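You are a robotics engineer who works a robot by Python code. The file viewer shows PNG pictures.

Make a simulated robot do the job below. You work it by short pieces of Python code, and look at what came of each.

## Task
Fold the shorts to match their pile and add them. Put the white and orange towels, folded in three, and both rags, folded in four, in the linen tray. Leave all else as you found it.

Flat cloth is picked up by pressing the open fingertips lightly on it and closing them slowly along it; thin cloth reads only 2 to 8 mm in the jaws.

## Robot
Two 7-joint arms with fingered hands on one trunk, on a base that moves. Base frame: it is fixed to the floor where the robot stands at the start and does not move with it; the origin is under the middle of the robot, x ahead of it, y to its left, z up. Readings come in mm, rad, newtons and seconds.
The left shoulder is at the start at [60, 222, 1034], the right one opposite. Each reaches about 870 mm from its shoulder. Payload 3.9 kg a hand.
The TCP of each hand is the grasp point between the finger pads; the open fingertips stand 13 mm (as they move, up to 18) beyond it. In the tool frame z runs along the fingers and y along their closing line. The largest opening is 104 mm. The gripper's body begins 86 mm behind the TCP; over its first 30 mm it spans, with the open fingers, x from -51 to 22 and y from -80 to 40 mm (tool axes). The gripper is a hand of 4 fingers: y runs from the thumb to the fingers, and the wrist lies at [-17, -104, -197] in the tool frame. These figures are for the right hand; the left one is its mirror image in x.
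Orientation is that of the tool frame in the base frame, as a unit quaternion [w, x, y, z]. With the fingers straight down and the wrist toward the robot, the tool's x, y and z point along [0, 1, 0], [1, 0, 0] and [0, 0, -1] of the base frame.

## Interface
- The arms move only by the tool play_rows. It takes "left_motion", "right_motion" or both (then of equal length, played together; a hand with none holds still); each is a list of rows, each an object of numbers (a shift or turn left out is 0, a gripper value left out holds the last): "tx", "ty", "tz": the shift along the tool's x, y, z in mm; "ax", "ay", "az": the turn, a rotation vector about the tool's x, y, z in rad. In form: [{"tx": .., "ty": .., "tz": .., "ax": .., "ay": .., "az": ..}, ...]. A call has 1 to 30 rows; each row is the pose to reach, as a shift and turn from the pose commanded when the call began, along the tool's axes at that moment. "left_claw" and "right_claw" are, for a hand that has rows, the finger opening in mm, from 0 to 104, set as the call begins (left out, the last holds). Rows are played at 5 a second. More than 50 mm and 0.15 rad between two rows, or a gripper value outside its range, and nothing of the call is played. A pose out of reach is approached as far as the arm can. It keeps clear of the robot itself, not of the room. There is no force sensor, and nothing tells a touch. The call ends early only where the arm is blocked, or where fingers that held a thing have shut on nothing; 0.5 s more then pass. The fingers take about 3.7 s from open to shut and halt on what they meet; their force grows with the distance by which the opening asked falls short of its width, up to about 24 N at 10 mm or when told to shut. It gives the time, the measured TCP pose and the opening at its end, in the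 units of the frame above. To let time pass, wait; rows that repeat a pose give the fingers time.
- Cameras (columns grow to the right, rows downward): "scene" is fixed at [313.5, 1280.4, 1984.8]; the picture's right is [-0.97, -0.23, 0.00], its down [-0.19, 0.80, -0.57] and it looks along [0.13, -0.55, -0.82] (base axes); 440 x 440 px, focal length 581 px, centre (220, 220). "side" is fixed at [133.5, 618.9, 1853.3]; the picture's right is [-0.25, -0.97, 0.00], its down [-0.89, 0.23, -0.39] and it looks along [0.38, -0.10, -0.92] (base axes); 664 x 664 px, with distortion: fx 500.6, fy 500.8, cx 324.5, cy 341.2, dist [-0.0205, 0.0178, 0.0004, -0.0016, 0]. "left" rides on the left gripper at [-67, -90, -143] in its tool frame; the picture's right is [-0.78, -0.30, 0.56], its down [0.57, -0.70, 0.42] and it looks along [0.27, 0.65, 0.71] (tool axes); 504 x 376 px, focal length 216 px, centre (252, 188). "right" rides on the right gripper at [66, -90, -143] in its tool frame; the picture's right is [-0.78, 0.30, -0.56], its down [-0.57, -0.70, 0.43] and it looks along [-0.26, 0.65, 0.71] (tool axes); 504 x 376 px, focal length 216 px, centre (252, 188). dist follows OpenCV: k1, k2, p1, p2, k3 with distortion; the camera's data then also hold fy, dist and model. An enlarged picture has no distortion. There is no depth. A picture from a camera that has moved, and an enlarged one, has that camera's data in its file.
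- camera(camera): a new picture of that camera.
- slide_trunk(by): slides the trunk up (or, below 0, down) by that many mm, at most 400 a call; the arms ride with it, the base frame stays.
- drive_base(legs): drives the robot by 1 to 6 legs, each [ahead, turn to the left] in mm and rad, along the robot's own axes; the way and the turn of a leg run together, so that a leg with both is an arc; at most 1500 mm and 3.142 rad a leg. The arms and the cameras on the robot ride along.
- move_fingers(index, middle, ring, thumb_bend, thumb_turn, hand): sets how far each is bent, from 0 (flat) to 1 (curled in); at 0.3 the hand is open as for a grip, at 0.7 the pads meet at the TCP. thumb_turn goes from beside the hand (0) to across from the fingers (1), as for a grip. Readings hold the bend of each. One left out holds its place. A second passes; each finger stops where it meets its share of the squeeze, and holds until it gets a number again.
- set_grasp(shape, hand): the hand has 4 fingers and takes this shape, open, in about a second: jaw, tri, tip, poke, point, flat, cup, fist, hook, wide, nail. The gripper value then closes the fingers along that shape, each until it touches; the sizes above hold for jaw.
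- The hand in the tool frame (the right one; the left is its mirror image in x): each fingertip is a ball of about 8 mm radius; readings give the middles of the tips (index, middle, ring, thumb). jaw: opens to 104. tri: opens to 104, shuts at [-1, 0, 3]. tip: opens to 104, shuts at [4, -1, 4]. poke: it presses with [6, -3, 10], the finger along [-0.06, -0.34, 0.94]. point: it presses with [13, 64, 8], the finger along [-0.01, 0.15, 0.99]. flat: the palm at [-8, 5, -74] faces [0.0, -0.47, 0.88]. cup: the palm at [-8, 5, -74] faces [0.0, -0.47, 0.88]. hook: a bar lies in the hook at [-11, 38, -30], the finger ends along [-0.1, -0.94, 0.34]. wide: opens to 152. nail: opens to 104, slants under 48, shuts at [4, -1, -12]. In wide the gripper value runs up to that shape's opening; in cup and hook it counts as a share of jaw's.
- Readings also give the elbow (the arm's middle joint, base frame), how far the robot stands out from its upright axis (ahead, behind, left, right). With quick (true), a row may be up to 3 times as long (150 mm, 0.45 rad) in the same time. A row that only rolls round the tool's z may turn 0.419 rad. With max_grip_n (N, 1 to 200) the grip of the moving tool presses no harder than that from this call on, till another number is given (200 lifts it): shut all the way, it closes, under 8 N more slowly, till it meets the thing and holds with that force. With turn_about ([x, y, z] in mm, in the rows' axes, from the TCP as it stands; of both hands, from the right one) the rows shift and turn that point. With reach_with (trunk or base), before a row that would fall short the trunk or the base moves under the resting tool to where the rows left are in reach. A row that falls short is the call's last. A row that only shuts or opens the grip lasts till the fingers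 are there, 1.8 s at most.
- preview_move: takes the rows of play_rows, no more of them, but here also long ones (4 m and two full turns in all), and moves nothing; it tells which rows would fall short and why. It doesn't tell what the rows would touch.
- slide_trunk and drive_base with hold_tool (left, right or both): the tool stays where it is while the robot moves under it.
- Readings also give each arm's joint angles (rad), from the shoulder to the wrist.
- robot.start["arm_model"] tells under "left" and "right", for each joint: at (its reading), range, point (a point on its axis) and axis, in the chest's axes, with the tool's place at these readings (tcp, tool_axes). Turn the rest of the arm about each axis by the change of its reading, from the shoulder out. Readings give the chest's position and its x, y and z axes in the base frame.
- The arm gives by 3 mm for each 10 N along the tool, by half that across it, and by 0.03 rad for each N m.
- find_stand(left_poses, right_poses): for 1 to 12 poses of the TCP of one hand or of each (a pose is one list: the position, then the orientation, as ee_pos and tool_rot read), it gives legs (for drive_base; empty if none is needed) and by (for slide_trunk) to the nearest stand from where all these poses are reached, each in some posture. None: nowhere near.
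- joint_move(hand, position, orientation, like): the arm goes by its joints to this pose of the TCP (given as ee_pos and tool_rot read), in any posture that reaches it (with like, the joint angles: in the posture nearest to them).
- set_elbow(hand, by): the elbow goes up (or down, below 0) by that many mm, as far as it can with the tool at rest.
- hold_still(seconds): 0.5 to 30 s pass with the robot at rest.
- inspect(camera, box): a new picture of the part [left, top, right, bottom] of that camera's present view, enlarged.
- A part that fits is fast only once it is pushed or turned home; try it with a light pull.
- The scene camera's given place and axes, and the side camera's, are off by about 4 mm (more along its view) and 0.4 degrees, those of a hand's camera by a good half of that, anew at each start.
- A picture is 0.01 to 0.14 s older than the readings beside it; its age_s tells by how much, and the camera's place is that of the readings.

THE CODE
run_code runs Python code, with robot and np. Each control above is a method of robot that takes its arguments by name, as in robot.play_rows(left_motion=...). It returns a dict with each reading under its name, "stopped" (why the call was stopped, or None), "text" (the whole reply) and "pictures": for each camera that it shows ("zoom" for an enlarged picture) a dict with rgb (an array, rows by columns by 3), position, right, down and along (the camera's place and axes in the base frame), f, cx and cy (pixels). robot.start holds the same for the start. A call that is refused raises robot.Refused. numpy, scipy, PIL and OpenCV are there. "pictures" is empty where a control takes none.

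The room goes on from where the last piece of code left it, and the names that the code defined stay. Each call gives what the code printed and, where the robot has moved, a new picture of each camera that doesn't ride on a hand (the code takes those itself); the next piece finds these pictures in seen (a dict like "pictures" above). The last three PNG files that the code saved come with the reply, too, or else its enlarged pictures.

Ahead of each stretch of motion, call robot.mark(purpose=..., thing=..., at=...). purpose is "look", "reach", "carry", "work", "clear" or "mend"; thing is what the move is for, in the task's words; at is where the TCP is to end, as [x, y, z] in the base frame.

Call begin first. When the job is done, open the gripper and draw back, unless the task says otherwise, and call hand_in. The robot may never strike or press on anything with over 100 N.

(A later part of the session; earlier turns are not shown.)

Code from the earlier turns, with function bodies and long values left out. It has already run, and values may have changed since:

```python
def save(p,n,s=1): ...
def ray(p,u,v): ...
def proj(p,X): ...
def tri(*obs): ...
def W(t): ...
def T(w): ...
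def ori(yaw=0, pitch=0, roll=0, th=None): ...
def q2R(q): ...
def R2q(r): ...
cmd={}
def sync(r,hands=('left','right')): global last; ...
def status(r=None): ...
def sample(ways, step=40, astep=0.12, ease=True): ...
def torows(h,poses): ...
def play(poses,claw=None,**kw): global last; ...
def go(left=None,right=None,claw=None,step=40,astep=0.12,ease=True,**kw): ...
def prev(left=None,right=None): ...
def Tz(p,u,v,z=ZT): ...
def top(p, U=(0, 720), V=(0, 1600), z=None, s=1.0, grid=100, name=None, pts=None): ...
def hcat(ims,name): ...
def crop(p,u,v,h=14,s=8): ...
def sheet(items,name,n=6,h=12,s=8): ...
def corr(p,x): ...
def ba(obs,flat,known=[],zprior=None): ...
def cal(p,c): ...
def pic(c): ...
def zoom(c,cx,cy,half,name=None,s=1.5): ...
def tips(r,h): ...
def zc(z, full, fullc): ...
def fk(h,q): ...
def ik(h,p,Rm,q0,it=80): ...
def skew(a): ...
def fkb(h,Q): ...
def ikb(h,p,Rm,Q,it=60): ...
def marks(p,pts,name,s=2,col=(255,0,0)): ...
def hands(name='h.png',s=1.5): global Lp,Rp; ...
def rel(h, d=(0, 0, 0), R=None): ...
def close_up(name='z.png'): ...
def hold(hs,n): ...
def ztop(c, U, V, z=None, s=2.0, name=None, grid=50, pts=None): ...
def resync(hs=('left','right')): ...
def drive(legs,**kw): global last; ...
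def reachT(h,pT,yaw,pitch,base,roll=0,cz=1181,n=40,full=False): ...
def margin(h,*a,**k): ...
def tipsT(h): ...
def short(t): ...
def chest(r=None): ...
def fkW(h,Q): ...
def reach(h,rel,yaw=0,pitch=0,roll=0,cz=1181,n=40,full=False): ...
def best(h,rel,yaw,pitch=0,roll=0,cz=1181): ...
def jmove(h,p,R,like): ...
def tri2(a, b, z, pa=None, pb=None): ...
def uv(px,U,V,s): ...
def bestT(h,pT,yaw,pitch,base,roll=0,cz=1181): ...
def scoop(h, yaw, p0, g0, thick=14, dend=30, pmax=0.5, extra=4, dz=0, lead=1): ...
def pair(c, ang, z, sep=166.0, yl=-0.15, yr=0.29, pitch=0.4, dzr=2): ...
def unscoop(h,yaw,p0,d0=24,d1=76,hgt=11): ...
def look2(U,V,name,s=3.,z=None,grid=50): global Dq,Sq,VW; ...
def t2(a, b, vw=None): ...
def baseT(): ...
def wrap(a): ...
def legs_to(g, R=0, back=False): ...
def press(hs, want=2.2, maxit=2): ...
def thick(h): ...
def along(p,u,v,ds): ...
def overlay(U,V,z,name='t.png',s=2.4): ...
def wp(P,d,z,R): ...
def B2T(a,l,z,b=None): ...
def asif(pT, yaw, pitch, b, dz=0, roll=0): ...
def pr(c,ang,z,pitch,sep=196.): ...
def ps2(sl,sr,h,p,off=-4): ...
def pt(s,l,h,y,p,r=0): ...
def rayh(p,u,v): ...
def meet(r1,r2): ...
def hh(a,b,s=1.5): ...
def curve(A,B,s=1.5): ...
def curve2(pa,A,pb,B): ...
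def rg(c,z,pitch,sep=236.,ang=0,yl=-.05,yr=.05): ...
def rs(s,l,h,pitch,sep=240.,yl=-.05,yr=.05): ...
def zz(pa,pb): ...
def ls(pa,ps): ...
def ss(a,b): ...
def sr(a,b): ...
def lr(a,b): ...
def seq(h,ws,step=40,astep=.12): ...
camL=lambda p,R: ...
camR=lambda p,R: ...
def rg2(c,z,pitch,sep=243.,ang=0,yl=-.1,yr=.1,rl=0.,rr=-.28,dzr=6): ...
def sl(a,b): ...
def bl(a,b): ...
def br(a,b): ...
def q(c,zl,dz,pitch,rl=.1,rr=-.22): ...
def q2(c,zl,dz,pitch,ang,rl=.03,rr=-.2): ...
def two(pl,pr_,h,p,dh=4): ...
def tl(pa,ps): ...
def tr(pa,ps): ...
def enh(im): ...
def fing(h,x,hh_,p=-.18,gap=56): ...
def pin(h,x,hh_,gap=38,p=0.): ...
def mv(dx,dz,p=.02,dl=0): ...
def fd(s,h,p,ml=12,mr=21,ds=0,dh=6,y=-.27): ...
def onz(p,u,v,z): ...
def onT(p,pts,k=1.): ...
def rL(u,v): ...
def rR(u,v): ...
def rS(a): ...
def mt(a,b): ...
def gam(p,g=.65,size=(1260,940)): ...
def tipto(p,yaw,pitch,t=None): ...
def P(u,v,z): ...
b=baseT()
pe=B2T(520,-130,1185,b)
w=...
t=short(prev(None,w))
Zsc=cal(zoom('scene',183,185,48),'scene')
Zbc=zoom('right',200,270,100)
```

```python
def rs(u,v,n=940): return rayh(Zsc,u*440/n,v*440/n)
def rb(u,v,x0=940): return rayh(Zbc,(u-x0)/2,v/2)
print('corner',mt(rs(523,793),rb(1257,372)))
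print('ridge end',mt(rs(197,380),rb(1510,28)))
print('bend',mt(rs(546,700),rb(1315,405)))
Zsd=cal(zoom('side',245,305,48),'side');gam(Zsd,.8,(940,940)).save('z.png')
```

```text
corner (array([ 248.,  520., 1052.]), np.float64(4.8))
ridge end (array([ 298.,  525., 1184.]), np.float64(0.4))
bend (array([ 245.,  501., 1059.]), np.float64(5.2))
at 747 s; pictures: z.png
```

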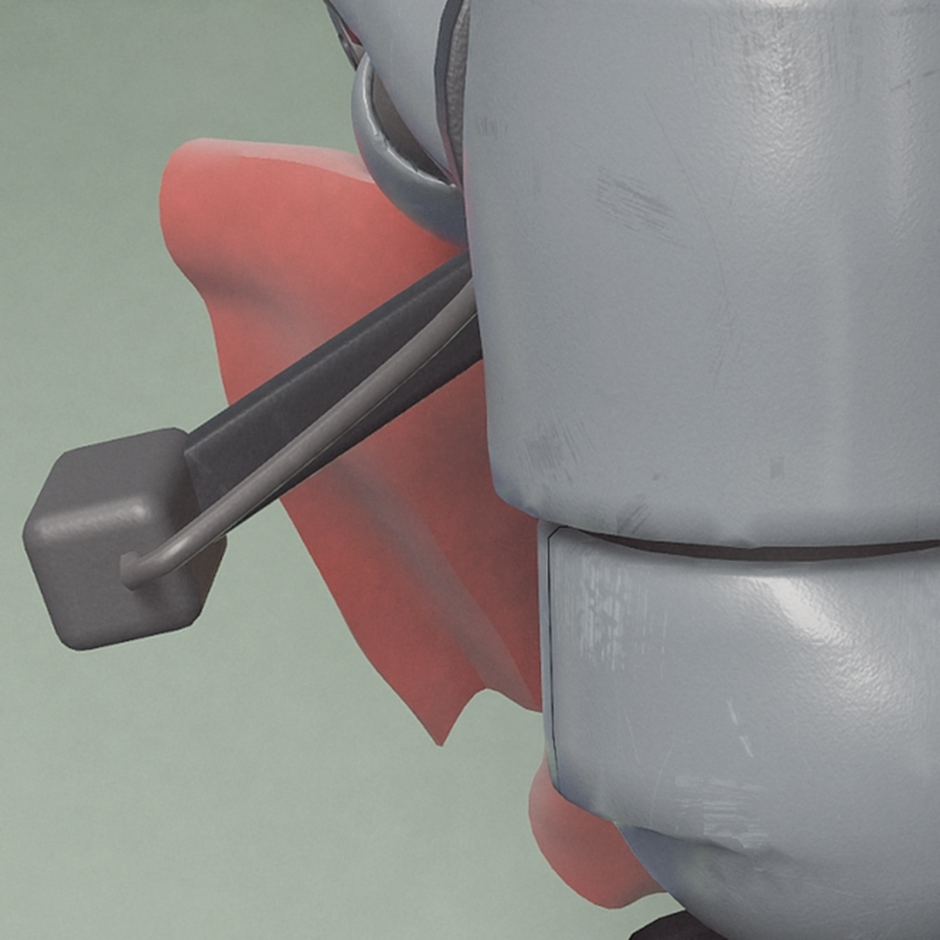

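```python
def rd(u,v,n=940): return rayh(Zsd,u*664/n,v*664/n)
print('corner',mt(rs(523,793),rd(441,745)),mt(rb(1257,372),rd(441,745)))
print('ridge end',mt(rs(197,380),rd(185,145)))
print('bulge',mt(rs(640,846),rd(560,870)),mt(rs(640,846),rb(1230,490)))
print('edge mid',mt(rs(400,635),rd(345,630)))
for z in(1030,1045,1060):
    for nm,px in(('fcorner',(265,745)),('fbend',(470,757))):
        o,d=rs(*px);print(nm,T(o+d*(z-o[2])/d[2]).round(0))
Rl=ori(-.05,0,-1.3)
w=[(W([250,740,1040]),ori(-.15,.05,-.6)),(W([255,620,1080]),Rl),(W([256,505,1070]),Rl)]
print(short(prev(w,None)))
```

```text
corner (array([ 246.,  518., 1048.]), np.float64(0.4)) (array([ 259.,  517., 1023.]), np.float64(2.1))
ridge end (array([ 299.,  522., 1179.]), np.float64(0.4))
bulge (array([ 226.,  507., 1017.]), np.float64(4.6)) (array([ 227.,  503., 1010.]), np.float64(4.7))
edge mid (array([ 260.,  523., 1096.]), np.float64(18.8))
fcorner [ 302.  498. 1030.]
fbend [ 260.  498. 1030.]
fcorner [ 299.  509. 1045.]
fbend [ 258.  508. 1045.]
fcorner [ 297.  519. 1060.]
fbend [ 256.  519. 1060.]
every row is in reach
at 747 s; pictures: scene, side
```

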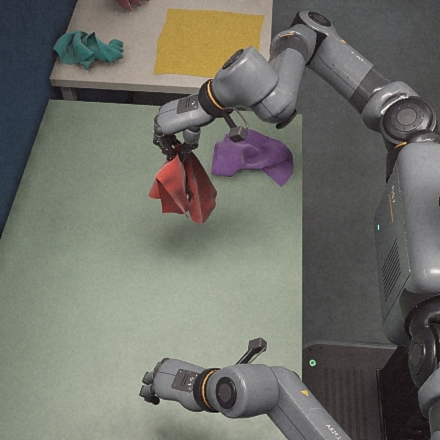

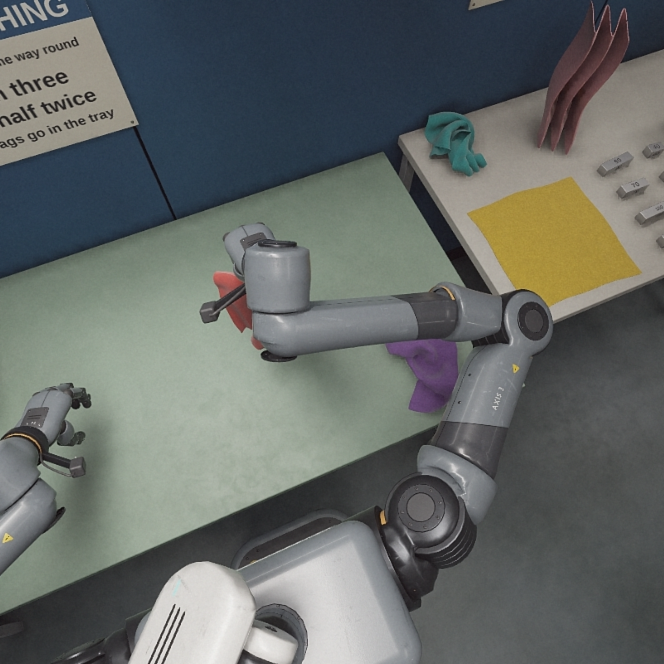

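```python
robot.mark(purpose='mend',thing='red rag',at=[float(x) for x in W([253,508,1068])])
w=[(W([245,730,1035]),ori(-.15,.05,-.65)),(W([250,600,1078]),Rl),(W([251,555,1075]),Rl)]
S=sample(dict(left=w),42,.13,True)
print(min(np.linalg.norm(camL(*p)-camR(*cmd['right'])) for p in S['left']), np.linalg.norm(camL(W([253,506,1068]),Rl)-camR(*cmd['right'])),T(camR(*cmd['right'])),T(camL(W([253,506,1068]),Rl)))
play(S,claw=dict(left=24));status();print(tipsT('left'))
Lz=zoom('left',275,215,85);gam(Lz,.75).save('z.png')
```

```text
195.60098116012904 171.31406743339753 [ 165.88737292  543.12333634 1318.30058814] [ 169.10329961  630.21472245 1170.81073092]
left T [ 250.7  558.9 1075.6] err [-0.9  3.8  0.6] rot err 0.006 gap 25.5 elb [ -58. 1001.  979.] q [ 0.35  0.73 -0.61  2.32  0.65 -0.65  1.64]
right T [ 267.5  479.5 1184.6] err [-2.3  2.5 -0.4] rot err 0.010 gap 0.0 elb [  29.  168. 1214.] q [ 1.21  1.21 -0.64  2.32  1.18 -1.71  1.25]
base [-250.  609.] -0.002 chest z 1181.3 t 749.6 stopped None
[[ 271.  552. 1083.]
 [ 271.  557. 1064.]
 [ 271.  566. 1046.]
 [ 230.  557. 1075.]]
at 750 s; pictures: scene, side, z.png
```

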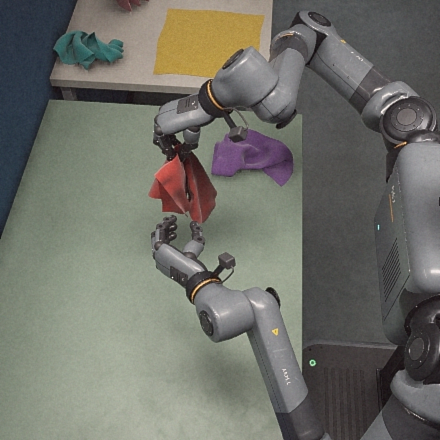

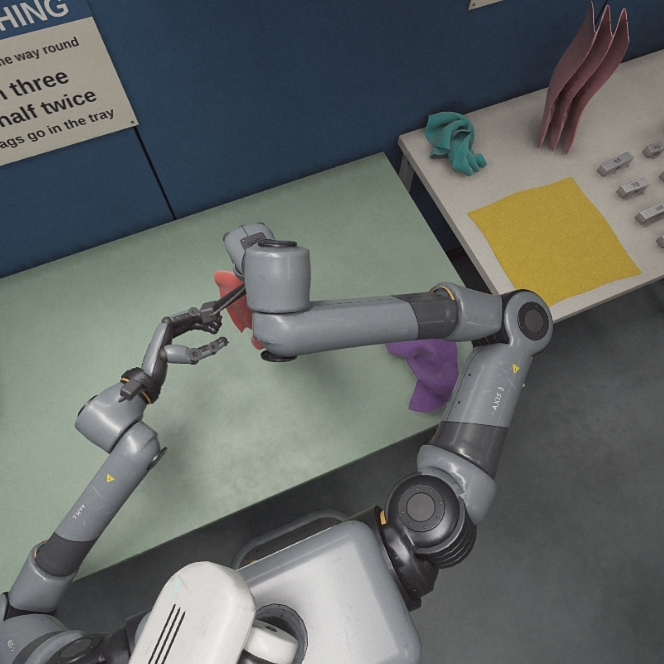

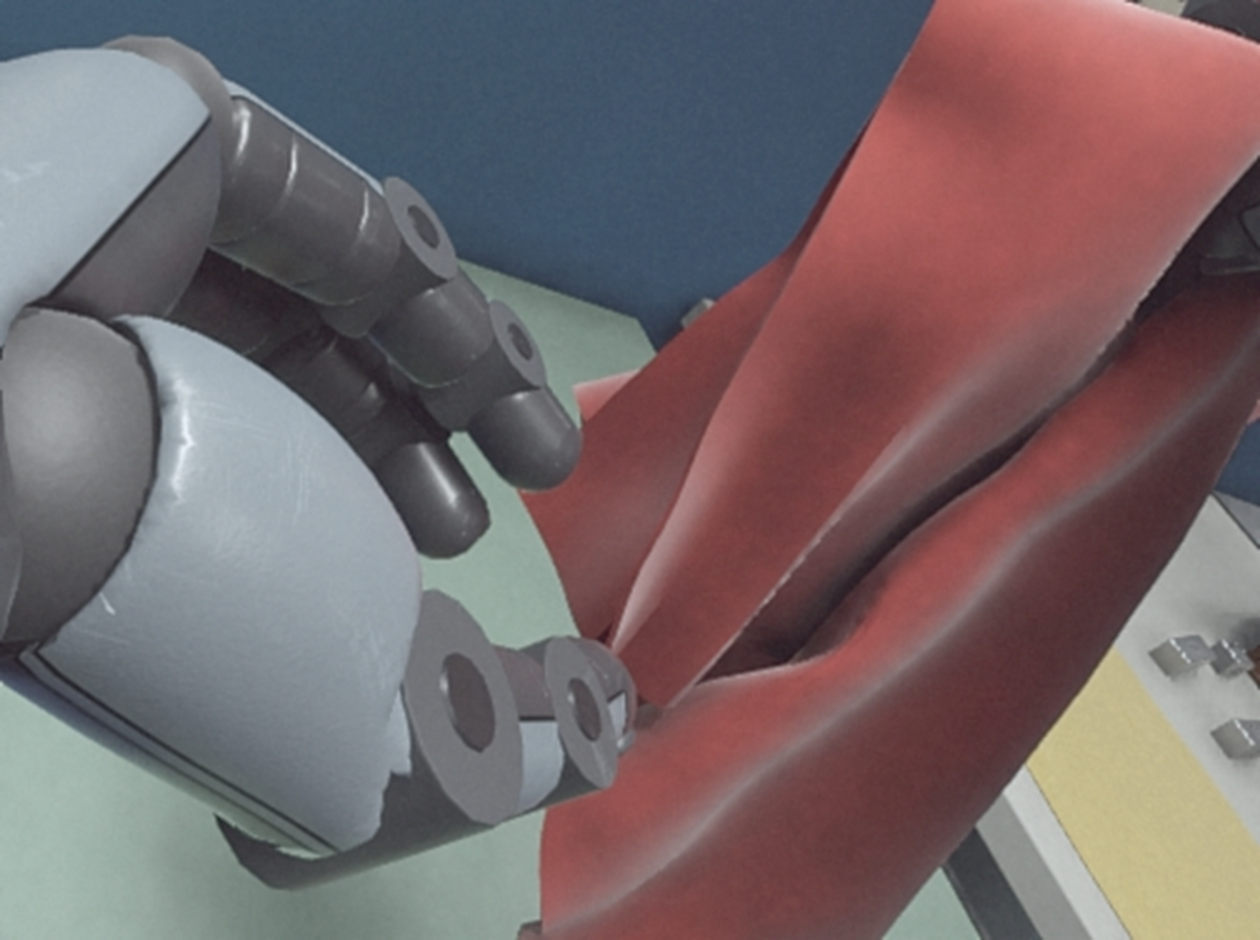

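```python
k=504/1260
def rl(u,v): return rayh(Lz,u*k,v*k)
def curve(rayA,ptsA,rayB,polyB,n=60):
    PB=np.array(polyB,float);d=np.r_[0,np.cumsum(np.linalg.norm(np.diff(PB,axis=0),axis=1))];ss_=np.linspace(0,d[-1],n*3)
    Q=np.c_[np.interp(ss_,d,PB[:,0]),np.interp(ss_,d,PB[:,1])]
    for a in ptsA:
        best=min((meet(rayA(*a),rayB(*q))[::-1] for q in Q),key=lambda x:x[0]);print(a,T(best[1]).round(0),round(best[0],1))
print('fcorner',mt(rl(518,488),rs(265,745)))
print('edge');curve(rl,[(622,620),(660,530),(700,445),(760,325),(820,210)],rs,[(197,380),(270,465),(340,555),(400,635),(480,735),(523,793)])
print('fbottom');curve(rl,[(545,540),(565,600),(580,635)],rs,[(265,745),(380,742),(470,757),(483,745)])
print('bend',mt(rl(668,706),rs(546,700)))
print('bulge');curve(rl,[(542,880),(560,810),(700,685),(800,662)],rs,[(650,846),(590,830),(545,780),(527,720),(533,640),(555,600),(575,570)])
```

```text
fcorner (array([ 301.,  506., 1040.]), np.float64(0.9))
edge
(622, 620) [ 243.  537. 1074.] 2.4
(660, 530) [ 241.  554. 1098.] 3.2
(700, 445) [ 238.  567. 1117.] 3.3
(760, 325) [ 236.  581. 1138.] 3.1
(820, 210) [ 234.  591. 1153.] 2.7
fbottom
(545, 540) [ 288.  503. 1039.] 0.1
(565, 600) [ 277.  499. 1034.] 0.0
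(580, 635) [ 267.  501. 1036.] 0.0
bend (array([ 245.,  494., 1045.]), np.float64(3.1))
bulge
(542, 880) [260. 420. 927.] 0.0
(560, 810) [248. 480. 996.] 1.6
(700, 685) [ 219.  561. 1096.] 0.0
(800, 662) [ 242.  485. 1069.] 0.2
at 750 s; pictures: none, as the robot has not moved
```

```python
resync(['left','right'])
play({'left':[(W([252,540,1072]),Rl),(W([253,520,1069]),Rl),(W([253,508,1068]),Rl)]})
status();print(tipsT('left'))
Lz=zoom('left',262,235,60);Zsc=cal(zoom('scene',185,205,32),'scene');hcat([gam(Zsc,.8,(752,752)),gam(Lz,.75,(1008,752))],'z.png')
```

```text
left T [ 253.3  508.5 1067.4] err [ 0.2  0.5 -0.6] rot err 0.004 gap 25.5 elb [-42. 954. 956.] q [ 0.4   0.55 -0.71  2.23  0.48 -0.7   1.67]
right T [ 267.7  479.2 1184.5] err [ 0.7 -0.2 -0.8] rot err 0.000 gap 0.0 elb [  29.  168. 1214.] q [ 1.21  1.21 -0.64  2.32  1.18 -1.71  1.25]
base [-250.  609.] -0.002 chest z 1181.3 t 754.3 stopped None
[[ 273.  501. 1075.]
 [ 273.  506. 1056.]
 [ 274.  516. 1038.]
 [ 233.  506. 1067.]]
at 755 s; pictures: scene, side, z.png
```

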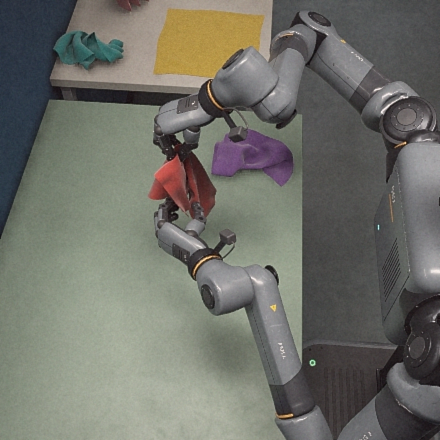

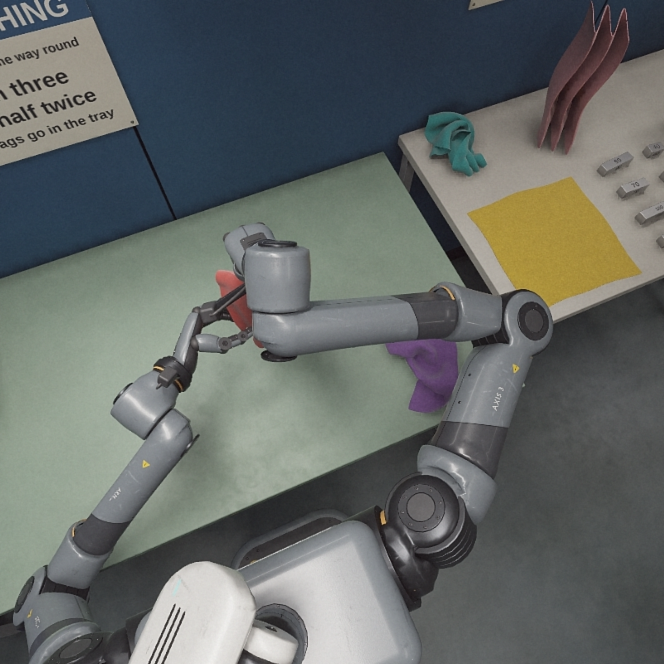

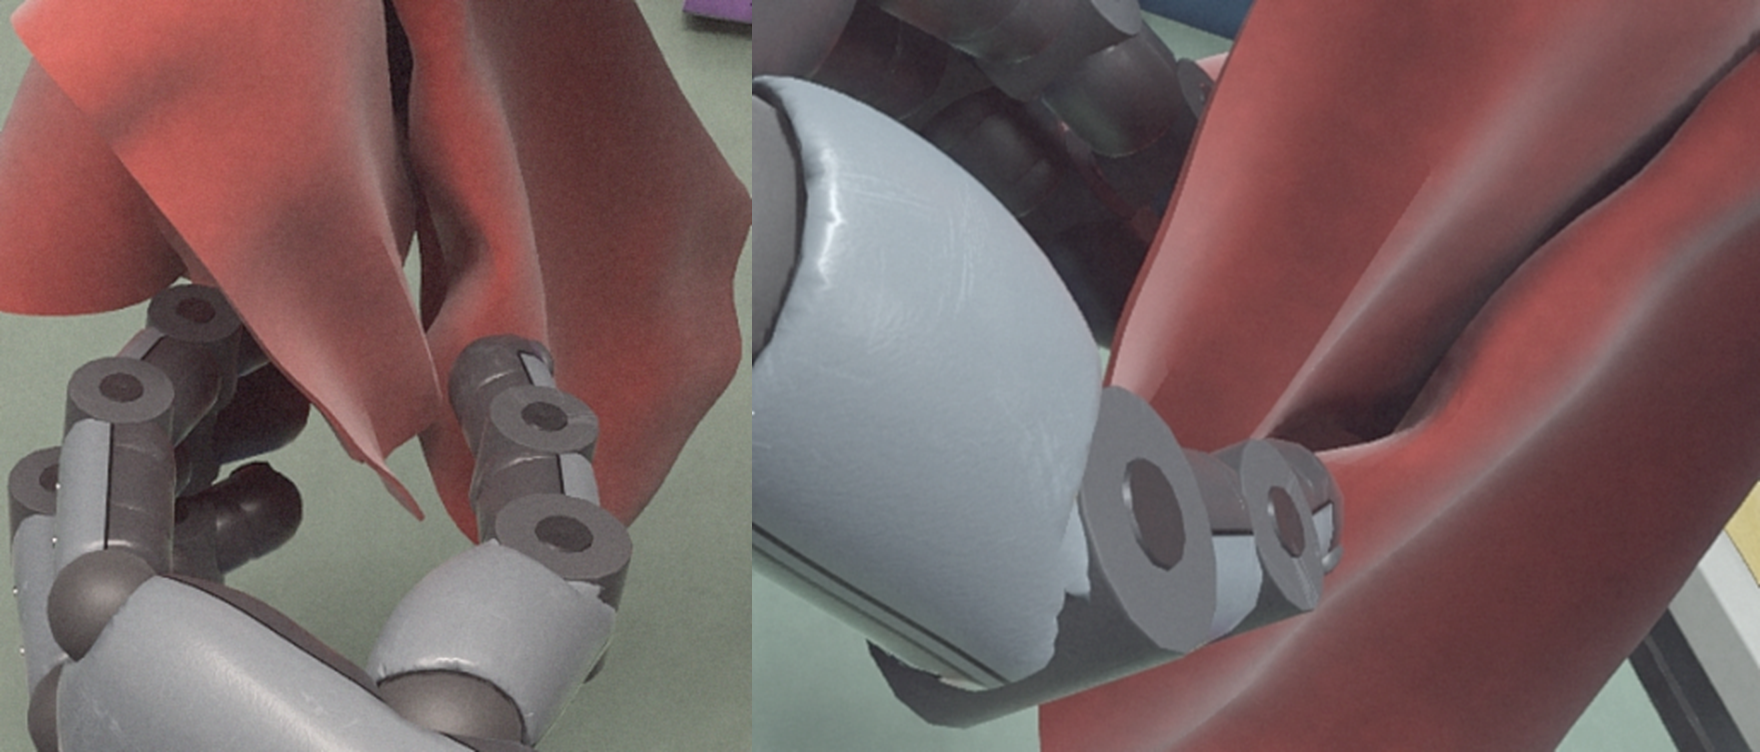

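```python
play(hold(['left'],1),claw=dict(left=0))
status();print(thick('left'))
Lz=zoom('left',262,235,60);Zsc=cal(zoom('scene',185,205,32),'scene');hcat([gam(Zsc,.8,(752,752)),gam(Lz,.75,(1008,752))],'z.png')
```

```text
left T [ 253.8  508.4 1067.8] err [ 0.7  0.5 -0.2] rot err 0.005 gap 0.0 elb [-41. 954. 956.] q [ 0.4   0.55 -0.71  2.23  0.48 -0.7   1.67]
right T [ 267.6  479.3 1184.3] err [ 0.6 -0.1 -1. ] rot err 0.000 gap 0.0 elb [  29.  168. 1214.] q [ 1.21  1.21 -0.64  2.32  1.18 -1.71  1.25]
base [-250.  609.] -0.002 chest z 1181.3 t 761.7 stopped None
[0.4 3.1]
at 763 s; pictures: scene, side, z.png
```

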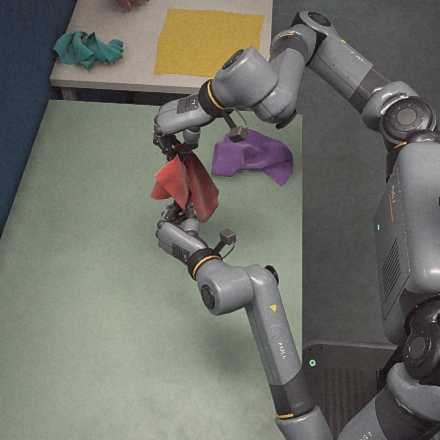

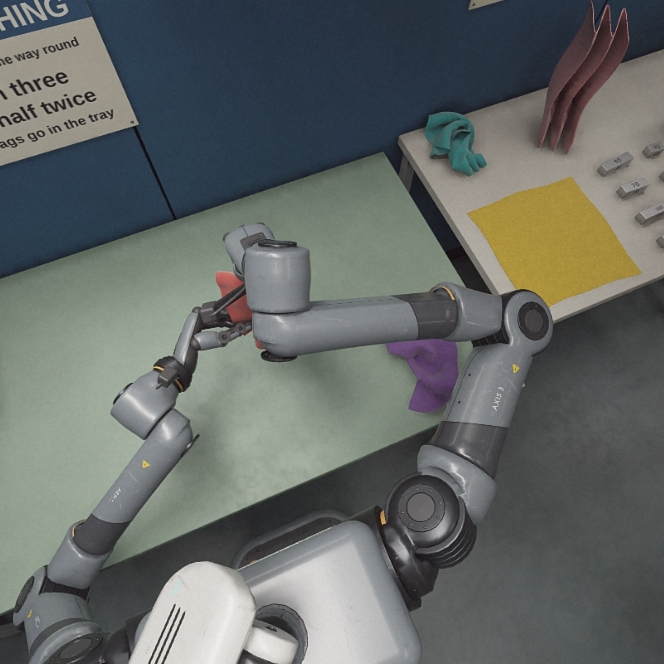

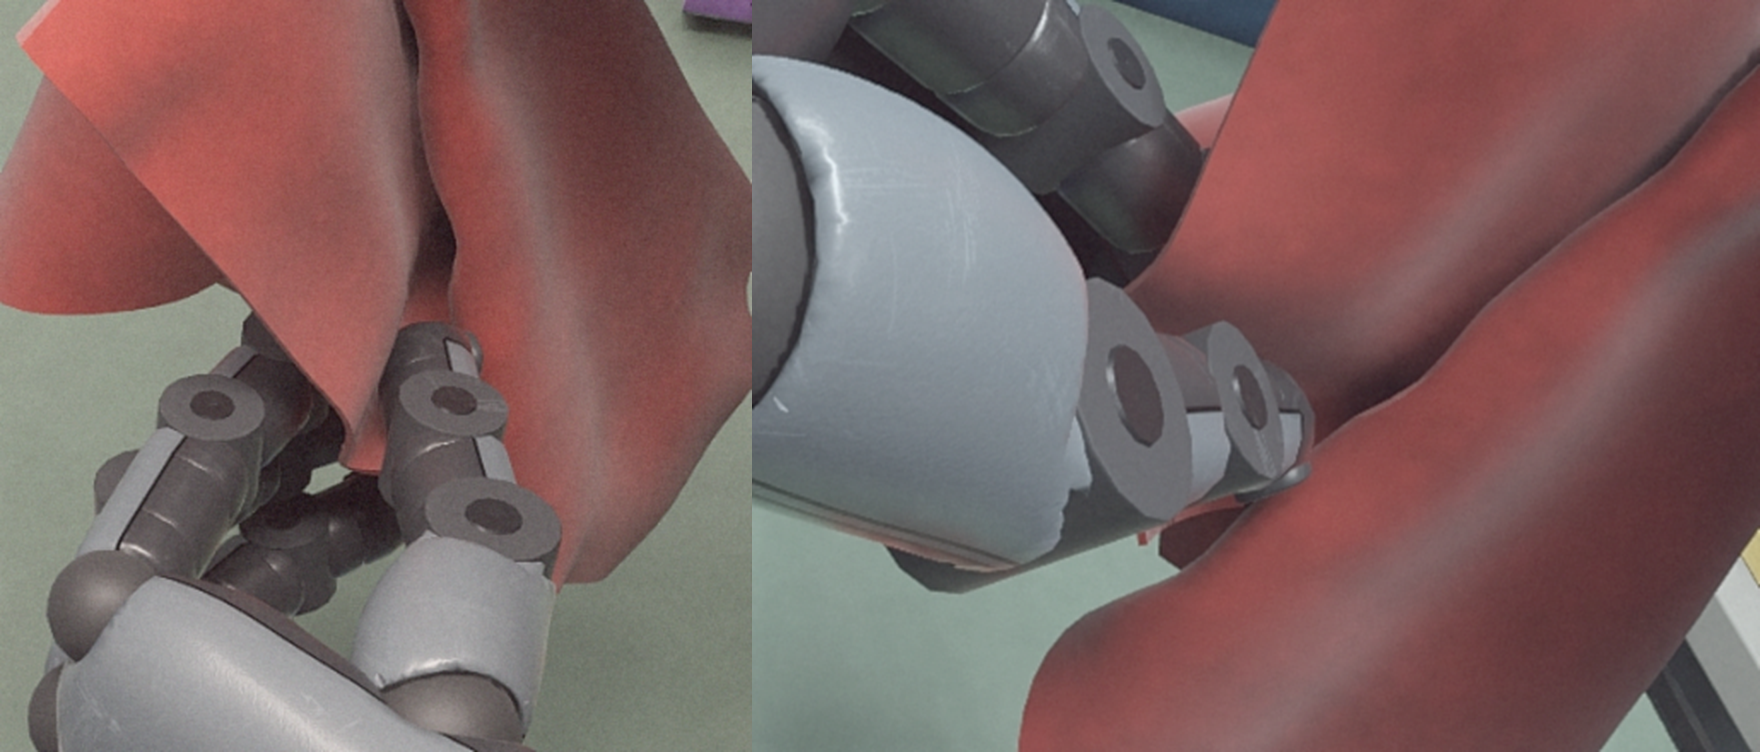

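```python
c0=np.array([267,479,1184.])
wl=[(W(c0+[du,118*np.sin(a),-118*np.cos(a)]),ori(-.05,0,ro)) for du,a,ro in((-10,.6,-1.25),(-5,1.05,-1.12),(0,1.5,-.95))]
wl2=[(W([275,625,1215]),ori(-.05,.05,-.7)),(W([285,640,1235]),ori(-.05,.1,-.3)),(W([290,635,1235]),ori(-.05,.1,0))]
wr2=[(W([267,440,1205]),ori(0,.1,.1)),(W([272,385,1150]),ori(0,.08,.5)),(W([280,400,1060]),ori(.03,.03,.95))]
print(short(prev(wl+wl2,[cmd['right']]*3+wr2)))
S=sample(dict(left=wl+wl2,right=[cmd['right']]*3+wr2),30,.13,True);print([int(np.linalg.norm(camL(*a)-camR(*b))) for a,b in zip(S['left'],S['right'])])
```

```text
every row is in reach
[170, 170, 161, 151, 138, 147, 171, 194, 220, 247, 266, 277, 290, 302, 308]
at 763 s; pictures: scene, side
```

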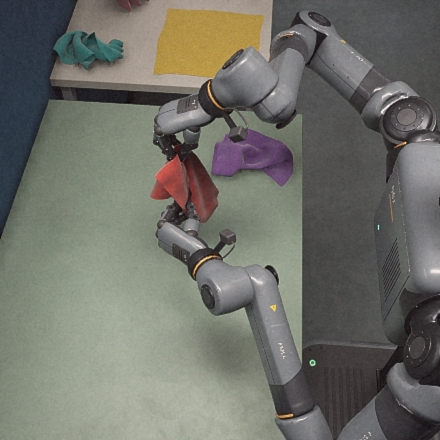

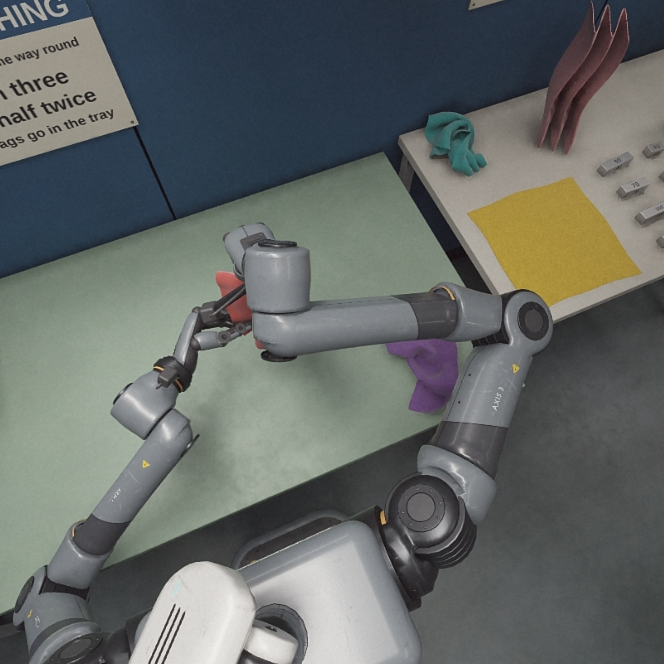

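```python
go(left=wl,step=30,astep=.13);status();print(thick('left'))
Lz=zoom('left',290,235,120);Zsc=cal(zoom('scene',180,200,60),'scene');hcat([gam(Zsc,.8,(752,752)),gam(Lz,.75,(1008,752))],'z.png')
```

```text
left T [ 266.6  595.4 1175.1] err [-0.2 -1.4 -0.6] rot err 0.004 gap 0.0 elb [  21. 1028. 1090.] q [ 0.78  0.94 -0.46  2.33  1.06 -1.08  1.62]
right T [ 267.4  481.2 1184.9] err [ 0.1  1.8 -0.4] rot err 0.006 gap 0.0 elb [  29.  169. 1214.] q [ 1.21  1.2  -0.64  2.32  1.18 -1.7   1.25]
base [-250.  609.] -0.002 chest z 1181.4 t 765.2 stopped None
[2.  3.1]
at 766 s; pictures: scene, side, z.png
```

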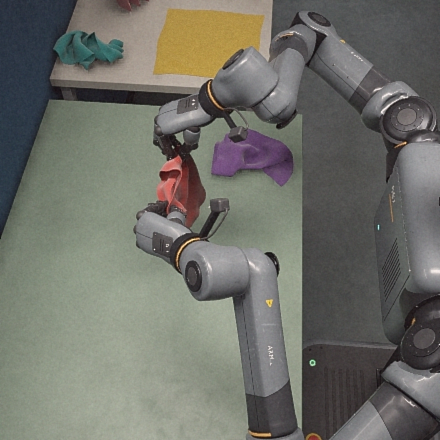

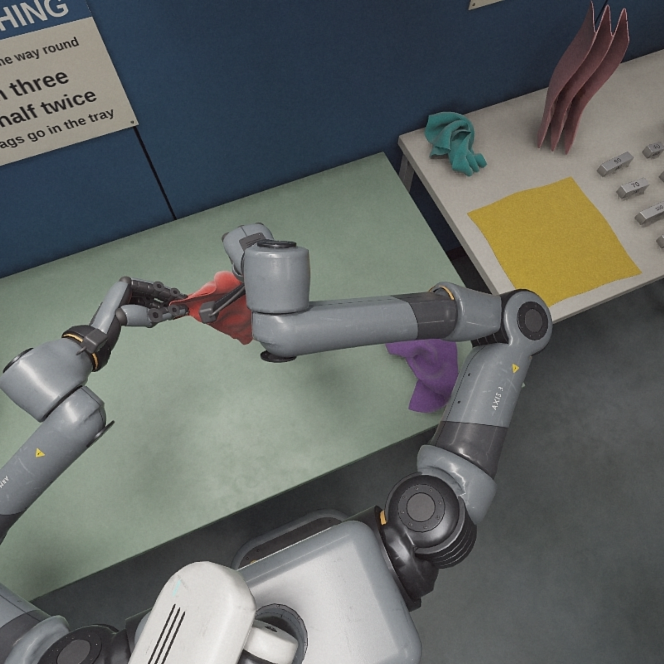

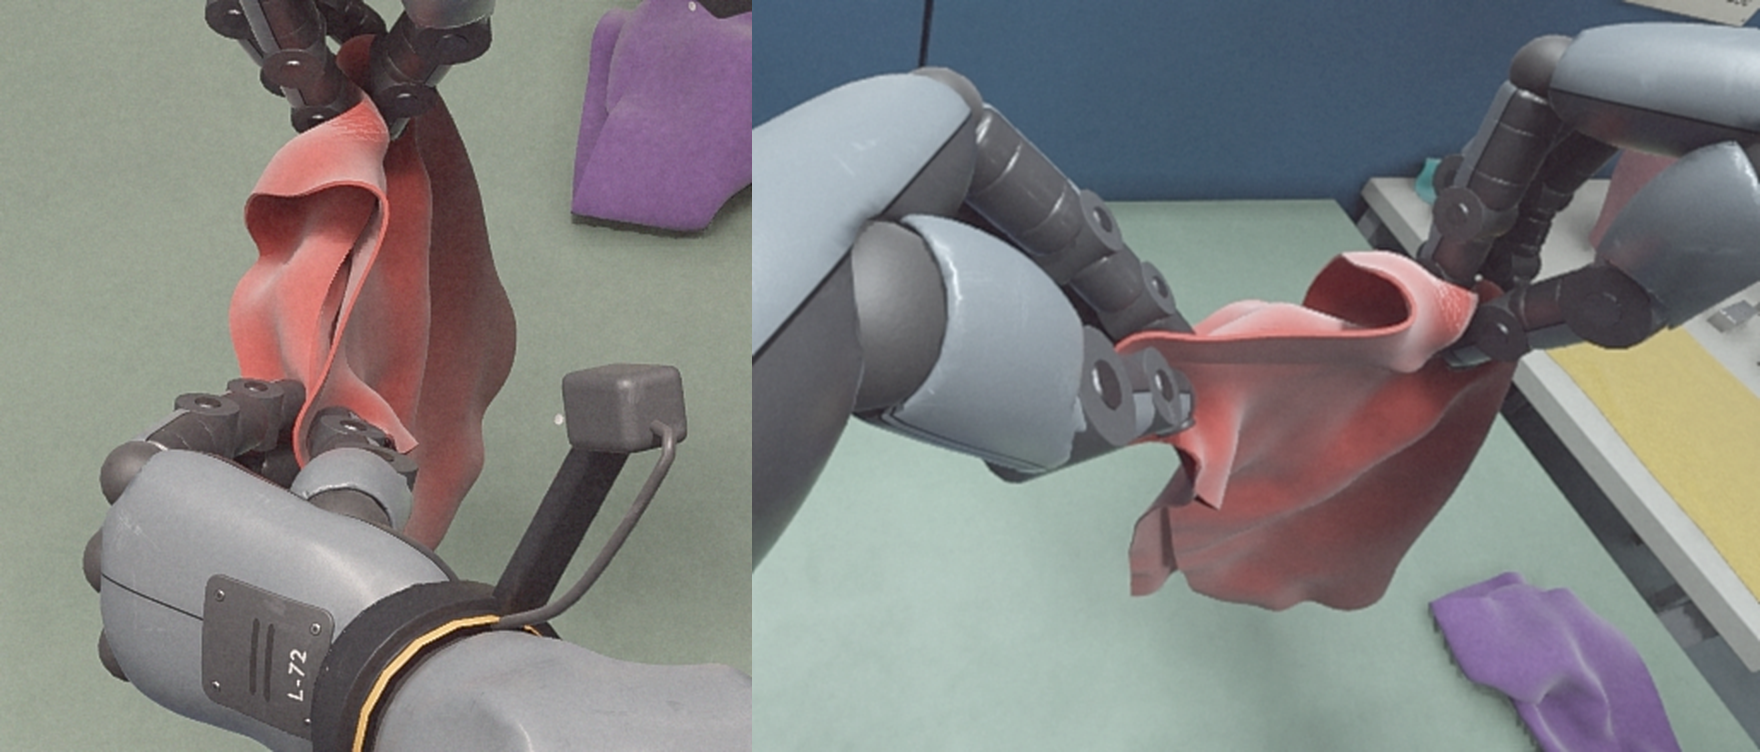

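```python
Lz=zoom('left',270,248,42);Zsc=cal(zoom('scene',176,205,22),'scene');hcat([gam(Zsc,.8,(752,752)),gam(Lz,.75,(1008,752))],'z.png')
Zsd=cal(zoom('side',200,308,40),'side');Zbc=zoom('right',185,225,85);hcat([gam(Zsd,.8,(752,752)),gam(Zbc,.75,(1008,752))],'a.png')
```

```text
at 767 s; pictures: z.png, a.png
```

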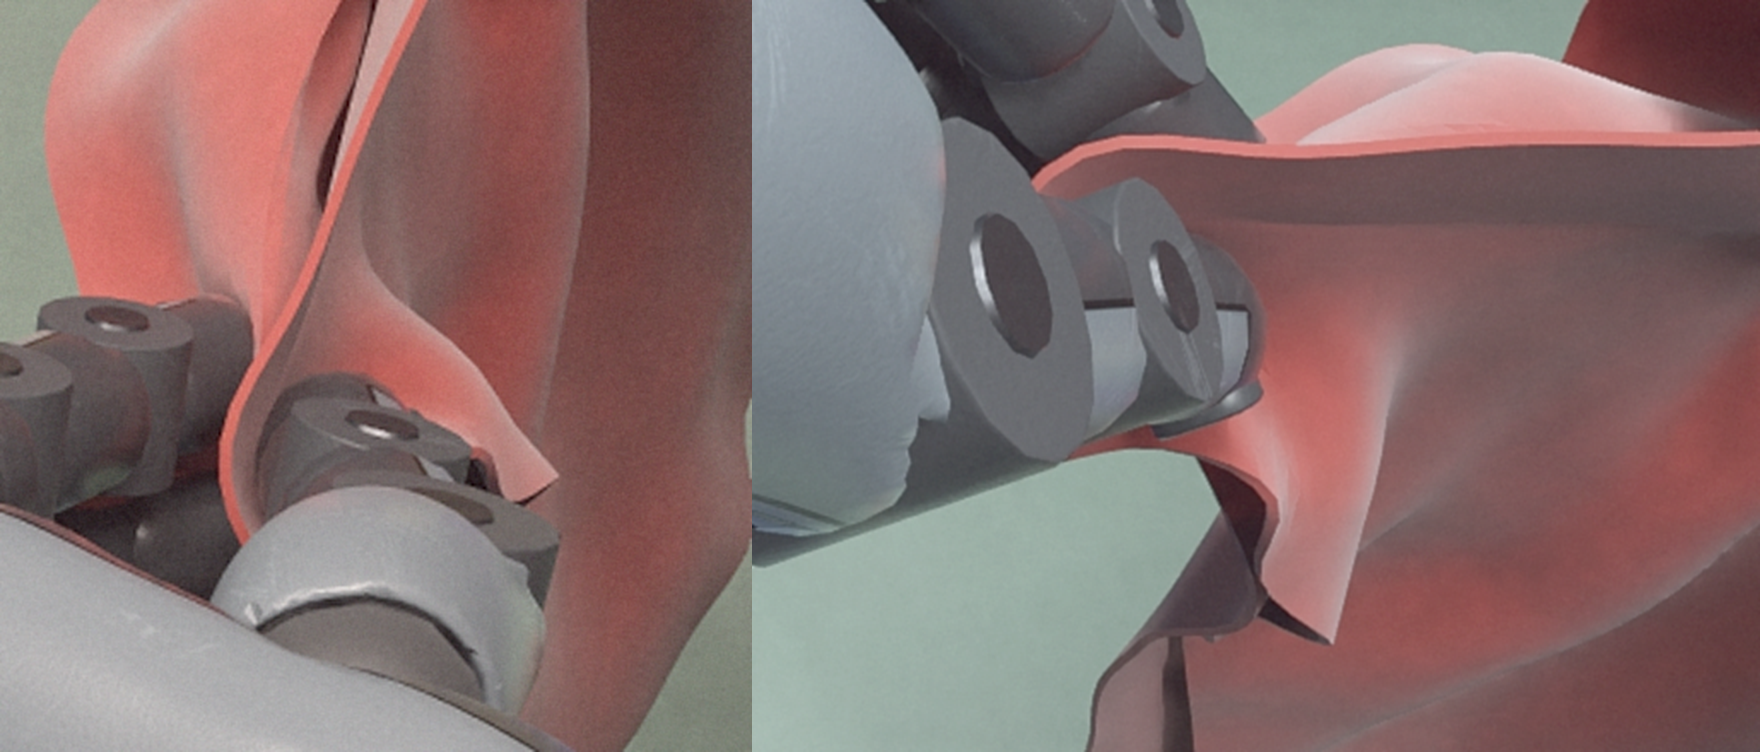

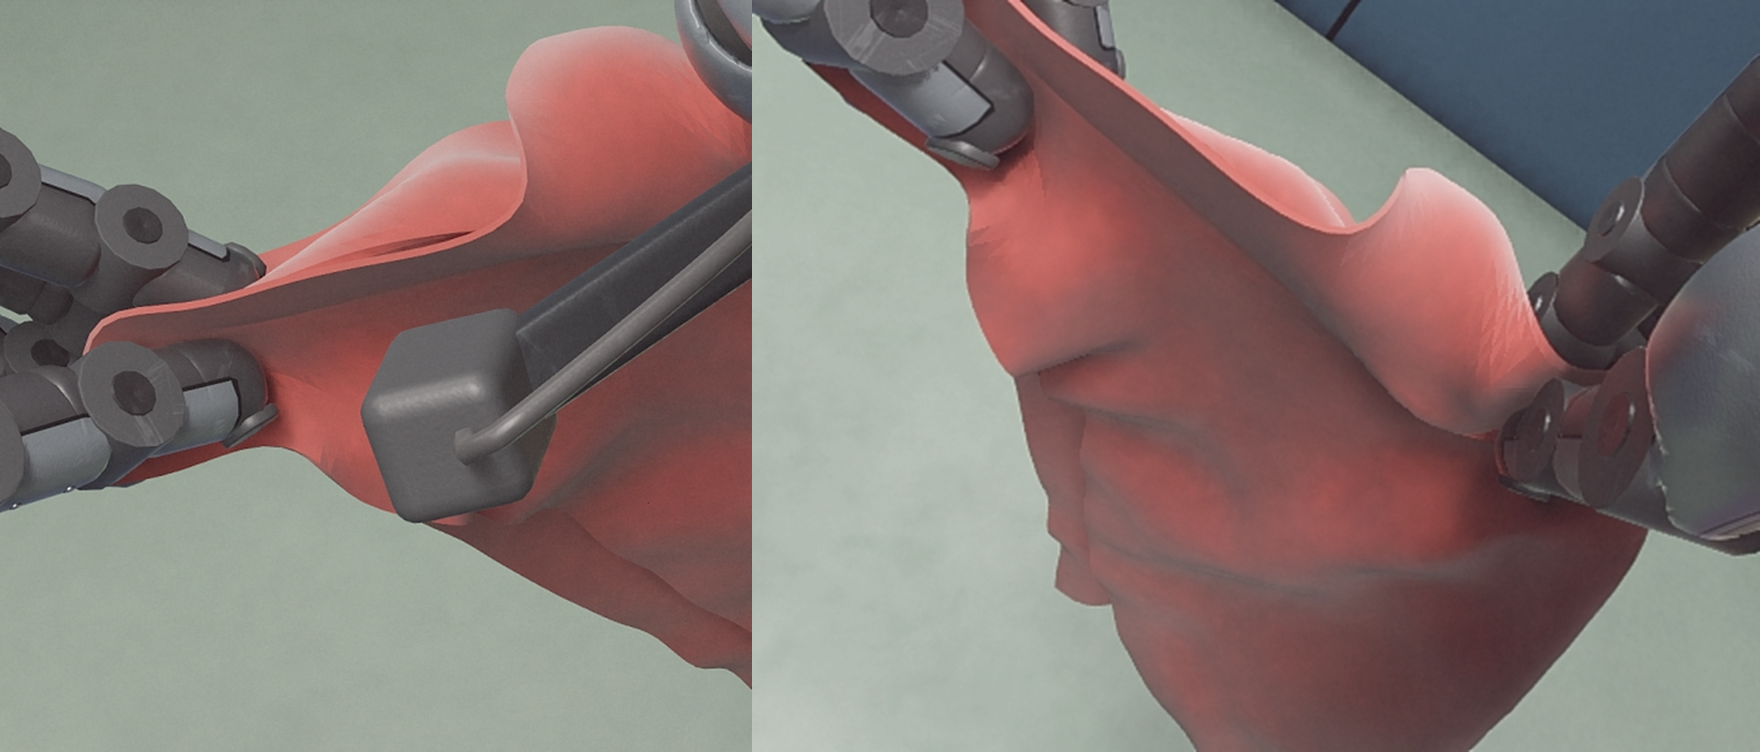

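```python
S=sample(dict(left=wl2,right=wr2),34,.13,True)
S={h:[cmd[h]]*2+S[h] for h in S}
play(S,claw=dict(right=34));status();print(thick('left'))
hands('h.png');Zsc=cal(zoom('scene',175,240,90),'scene');gam(Zsc,.8,(940,940)).save('z.png')
```

```text
left T [ 290.6  635.5 1233.7] err [ 0.5  0.6 -1.3] rot err 0.004 gap 0.0 elb [  91.  959. 1253.] q [ 1.53  0.89 -0.82  2.05  1.16 -1.79  1.29]
right T [ 280.4  400.  1058.4] err [ 0.4  0.1 -1.6] rot err 0.006 gap 35.2 elb [-145.  124. 1056.] q [ 0.02  1.1   0.12  2.22  1.58 -0.88  0.8 ]
base [-250.  609.] -0.002 chest z 1182.5 t 770.2 stopped None
[2.  3.1]
at 772 s; pictures: scene, side, h.png, z.png
```

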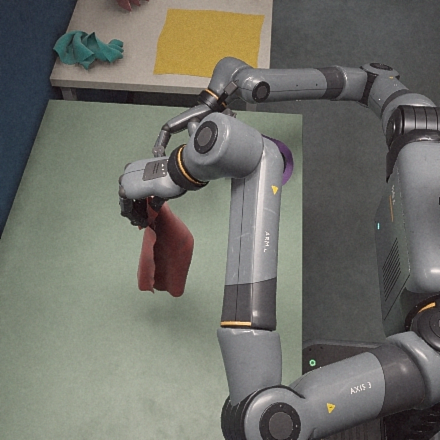

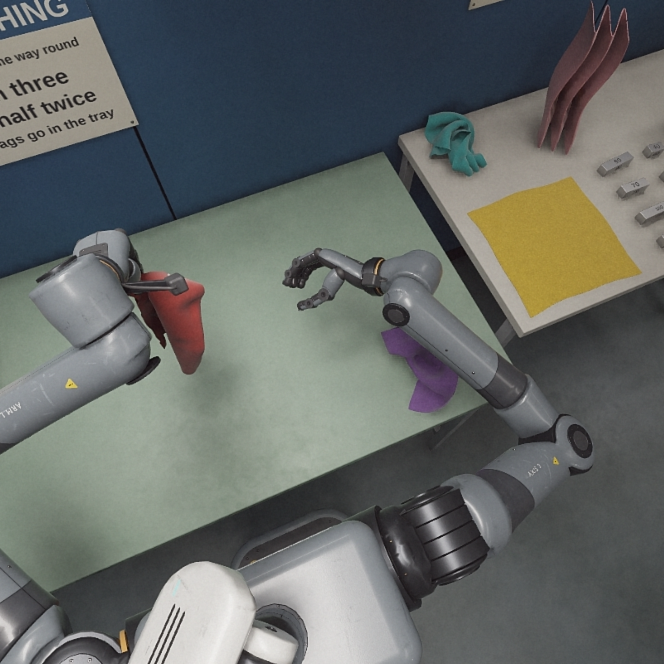

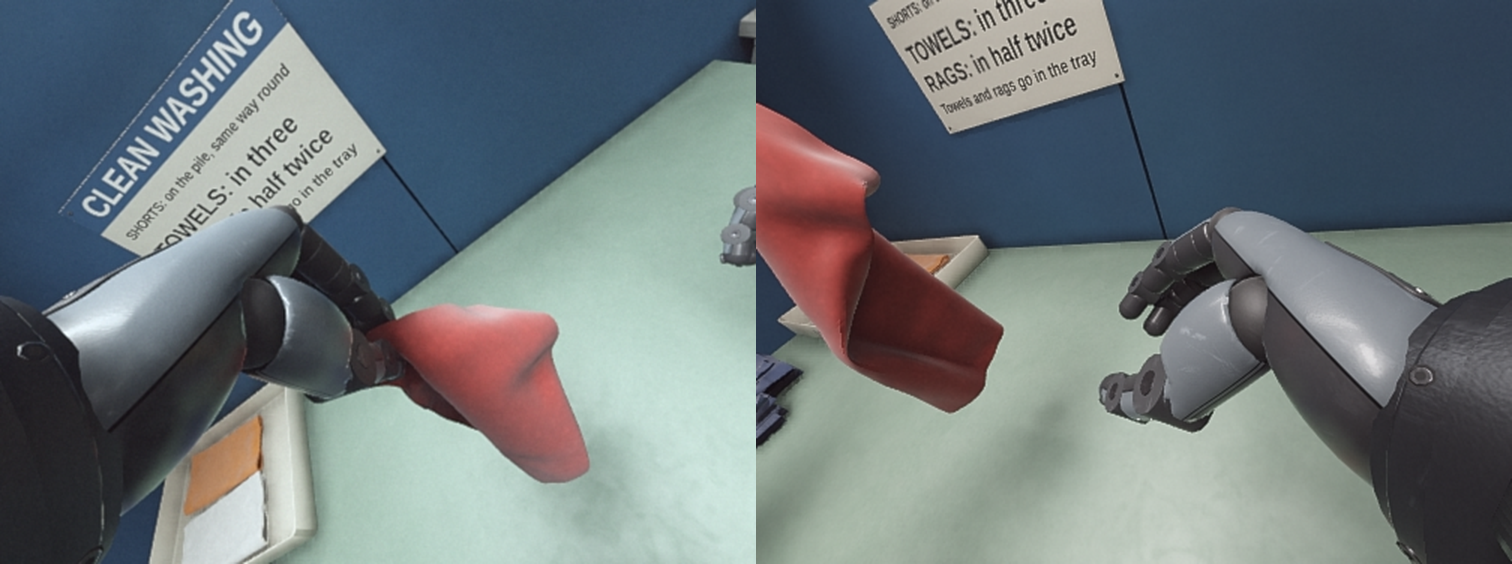

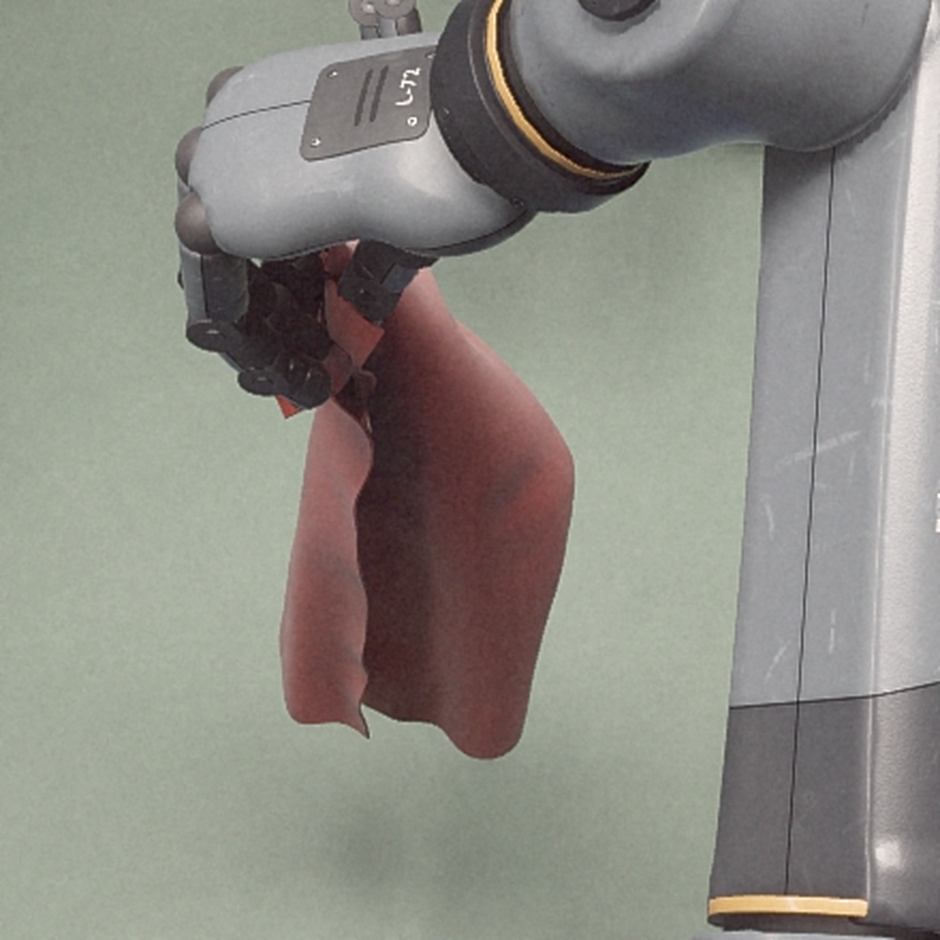

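```python
Zsc=cal(zoom('scene',147,212,22),'scene');Lz=zoom('left',275,240,55);hcat([gam(Zsc,.6,(752,752)),gam(Lz,.7,(1008,752))],'z.png')
Zsd=cal(zoom('side',165,320,62),'side');Zbc=zoom('right',110,190,105);hcat([gam(Zsd,.7,(752,752)),gam(Zbc,.7,(1008,752))],'a.png')
print(tipsT('left'))
```

```text
[[ 297.  628. 1229.]
 [ 297.  646. 1228.]
 [ 292.  665. 1234.]
 [ 283.  636. 1229.]]
at 773 s; pictures: z.png, a.png
```

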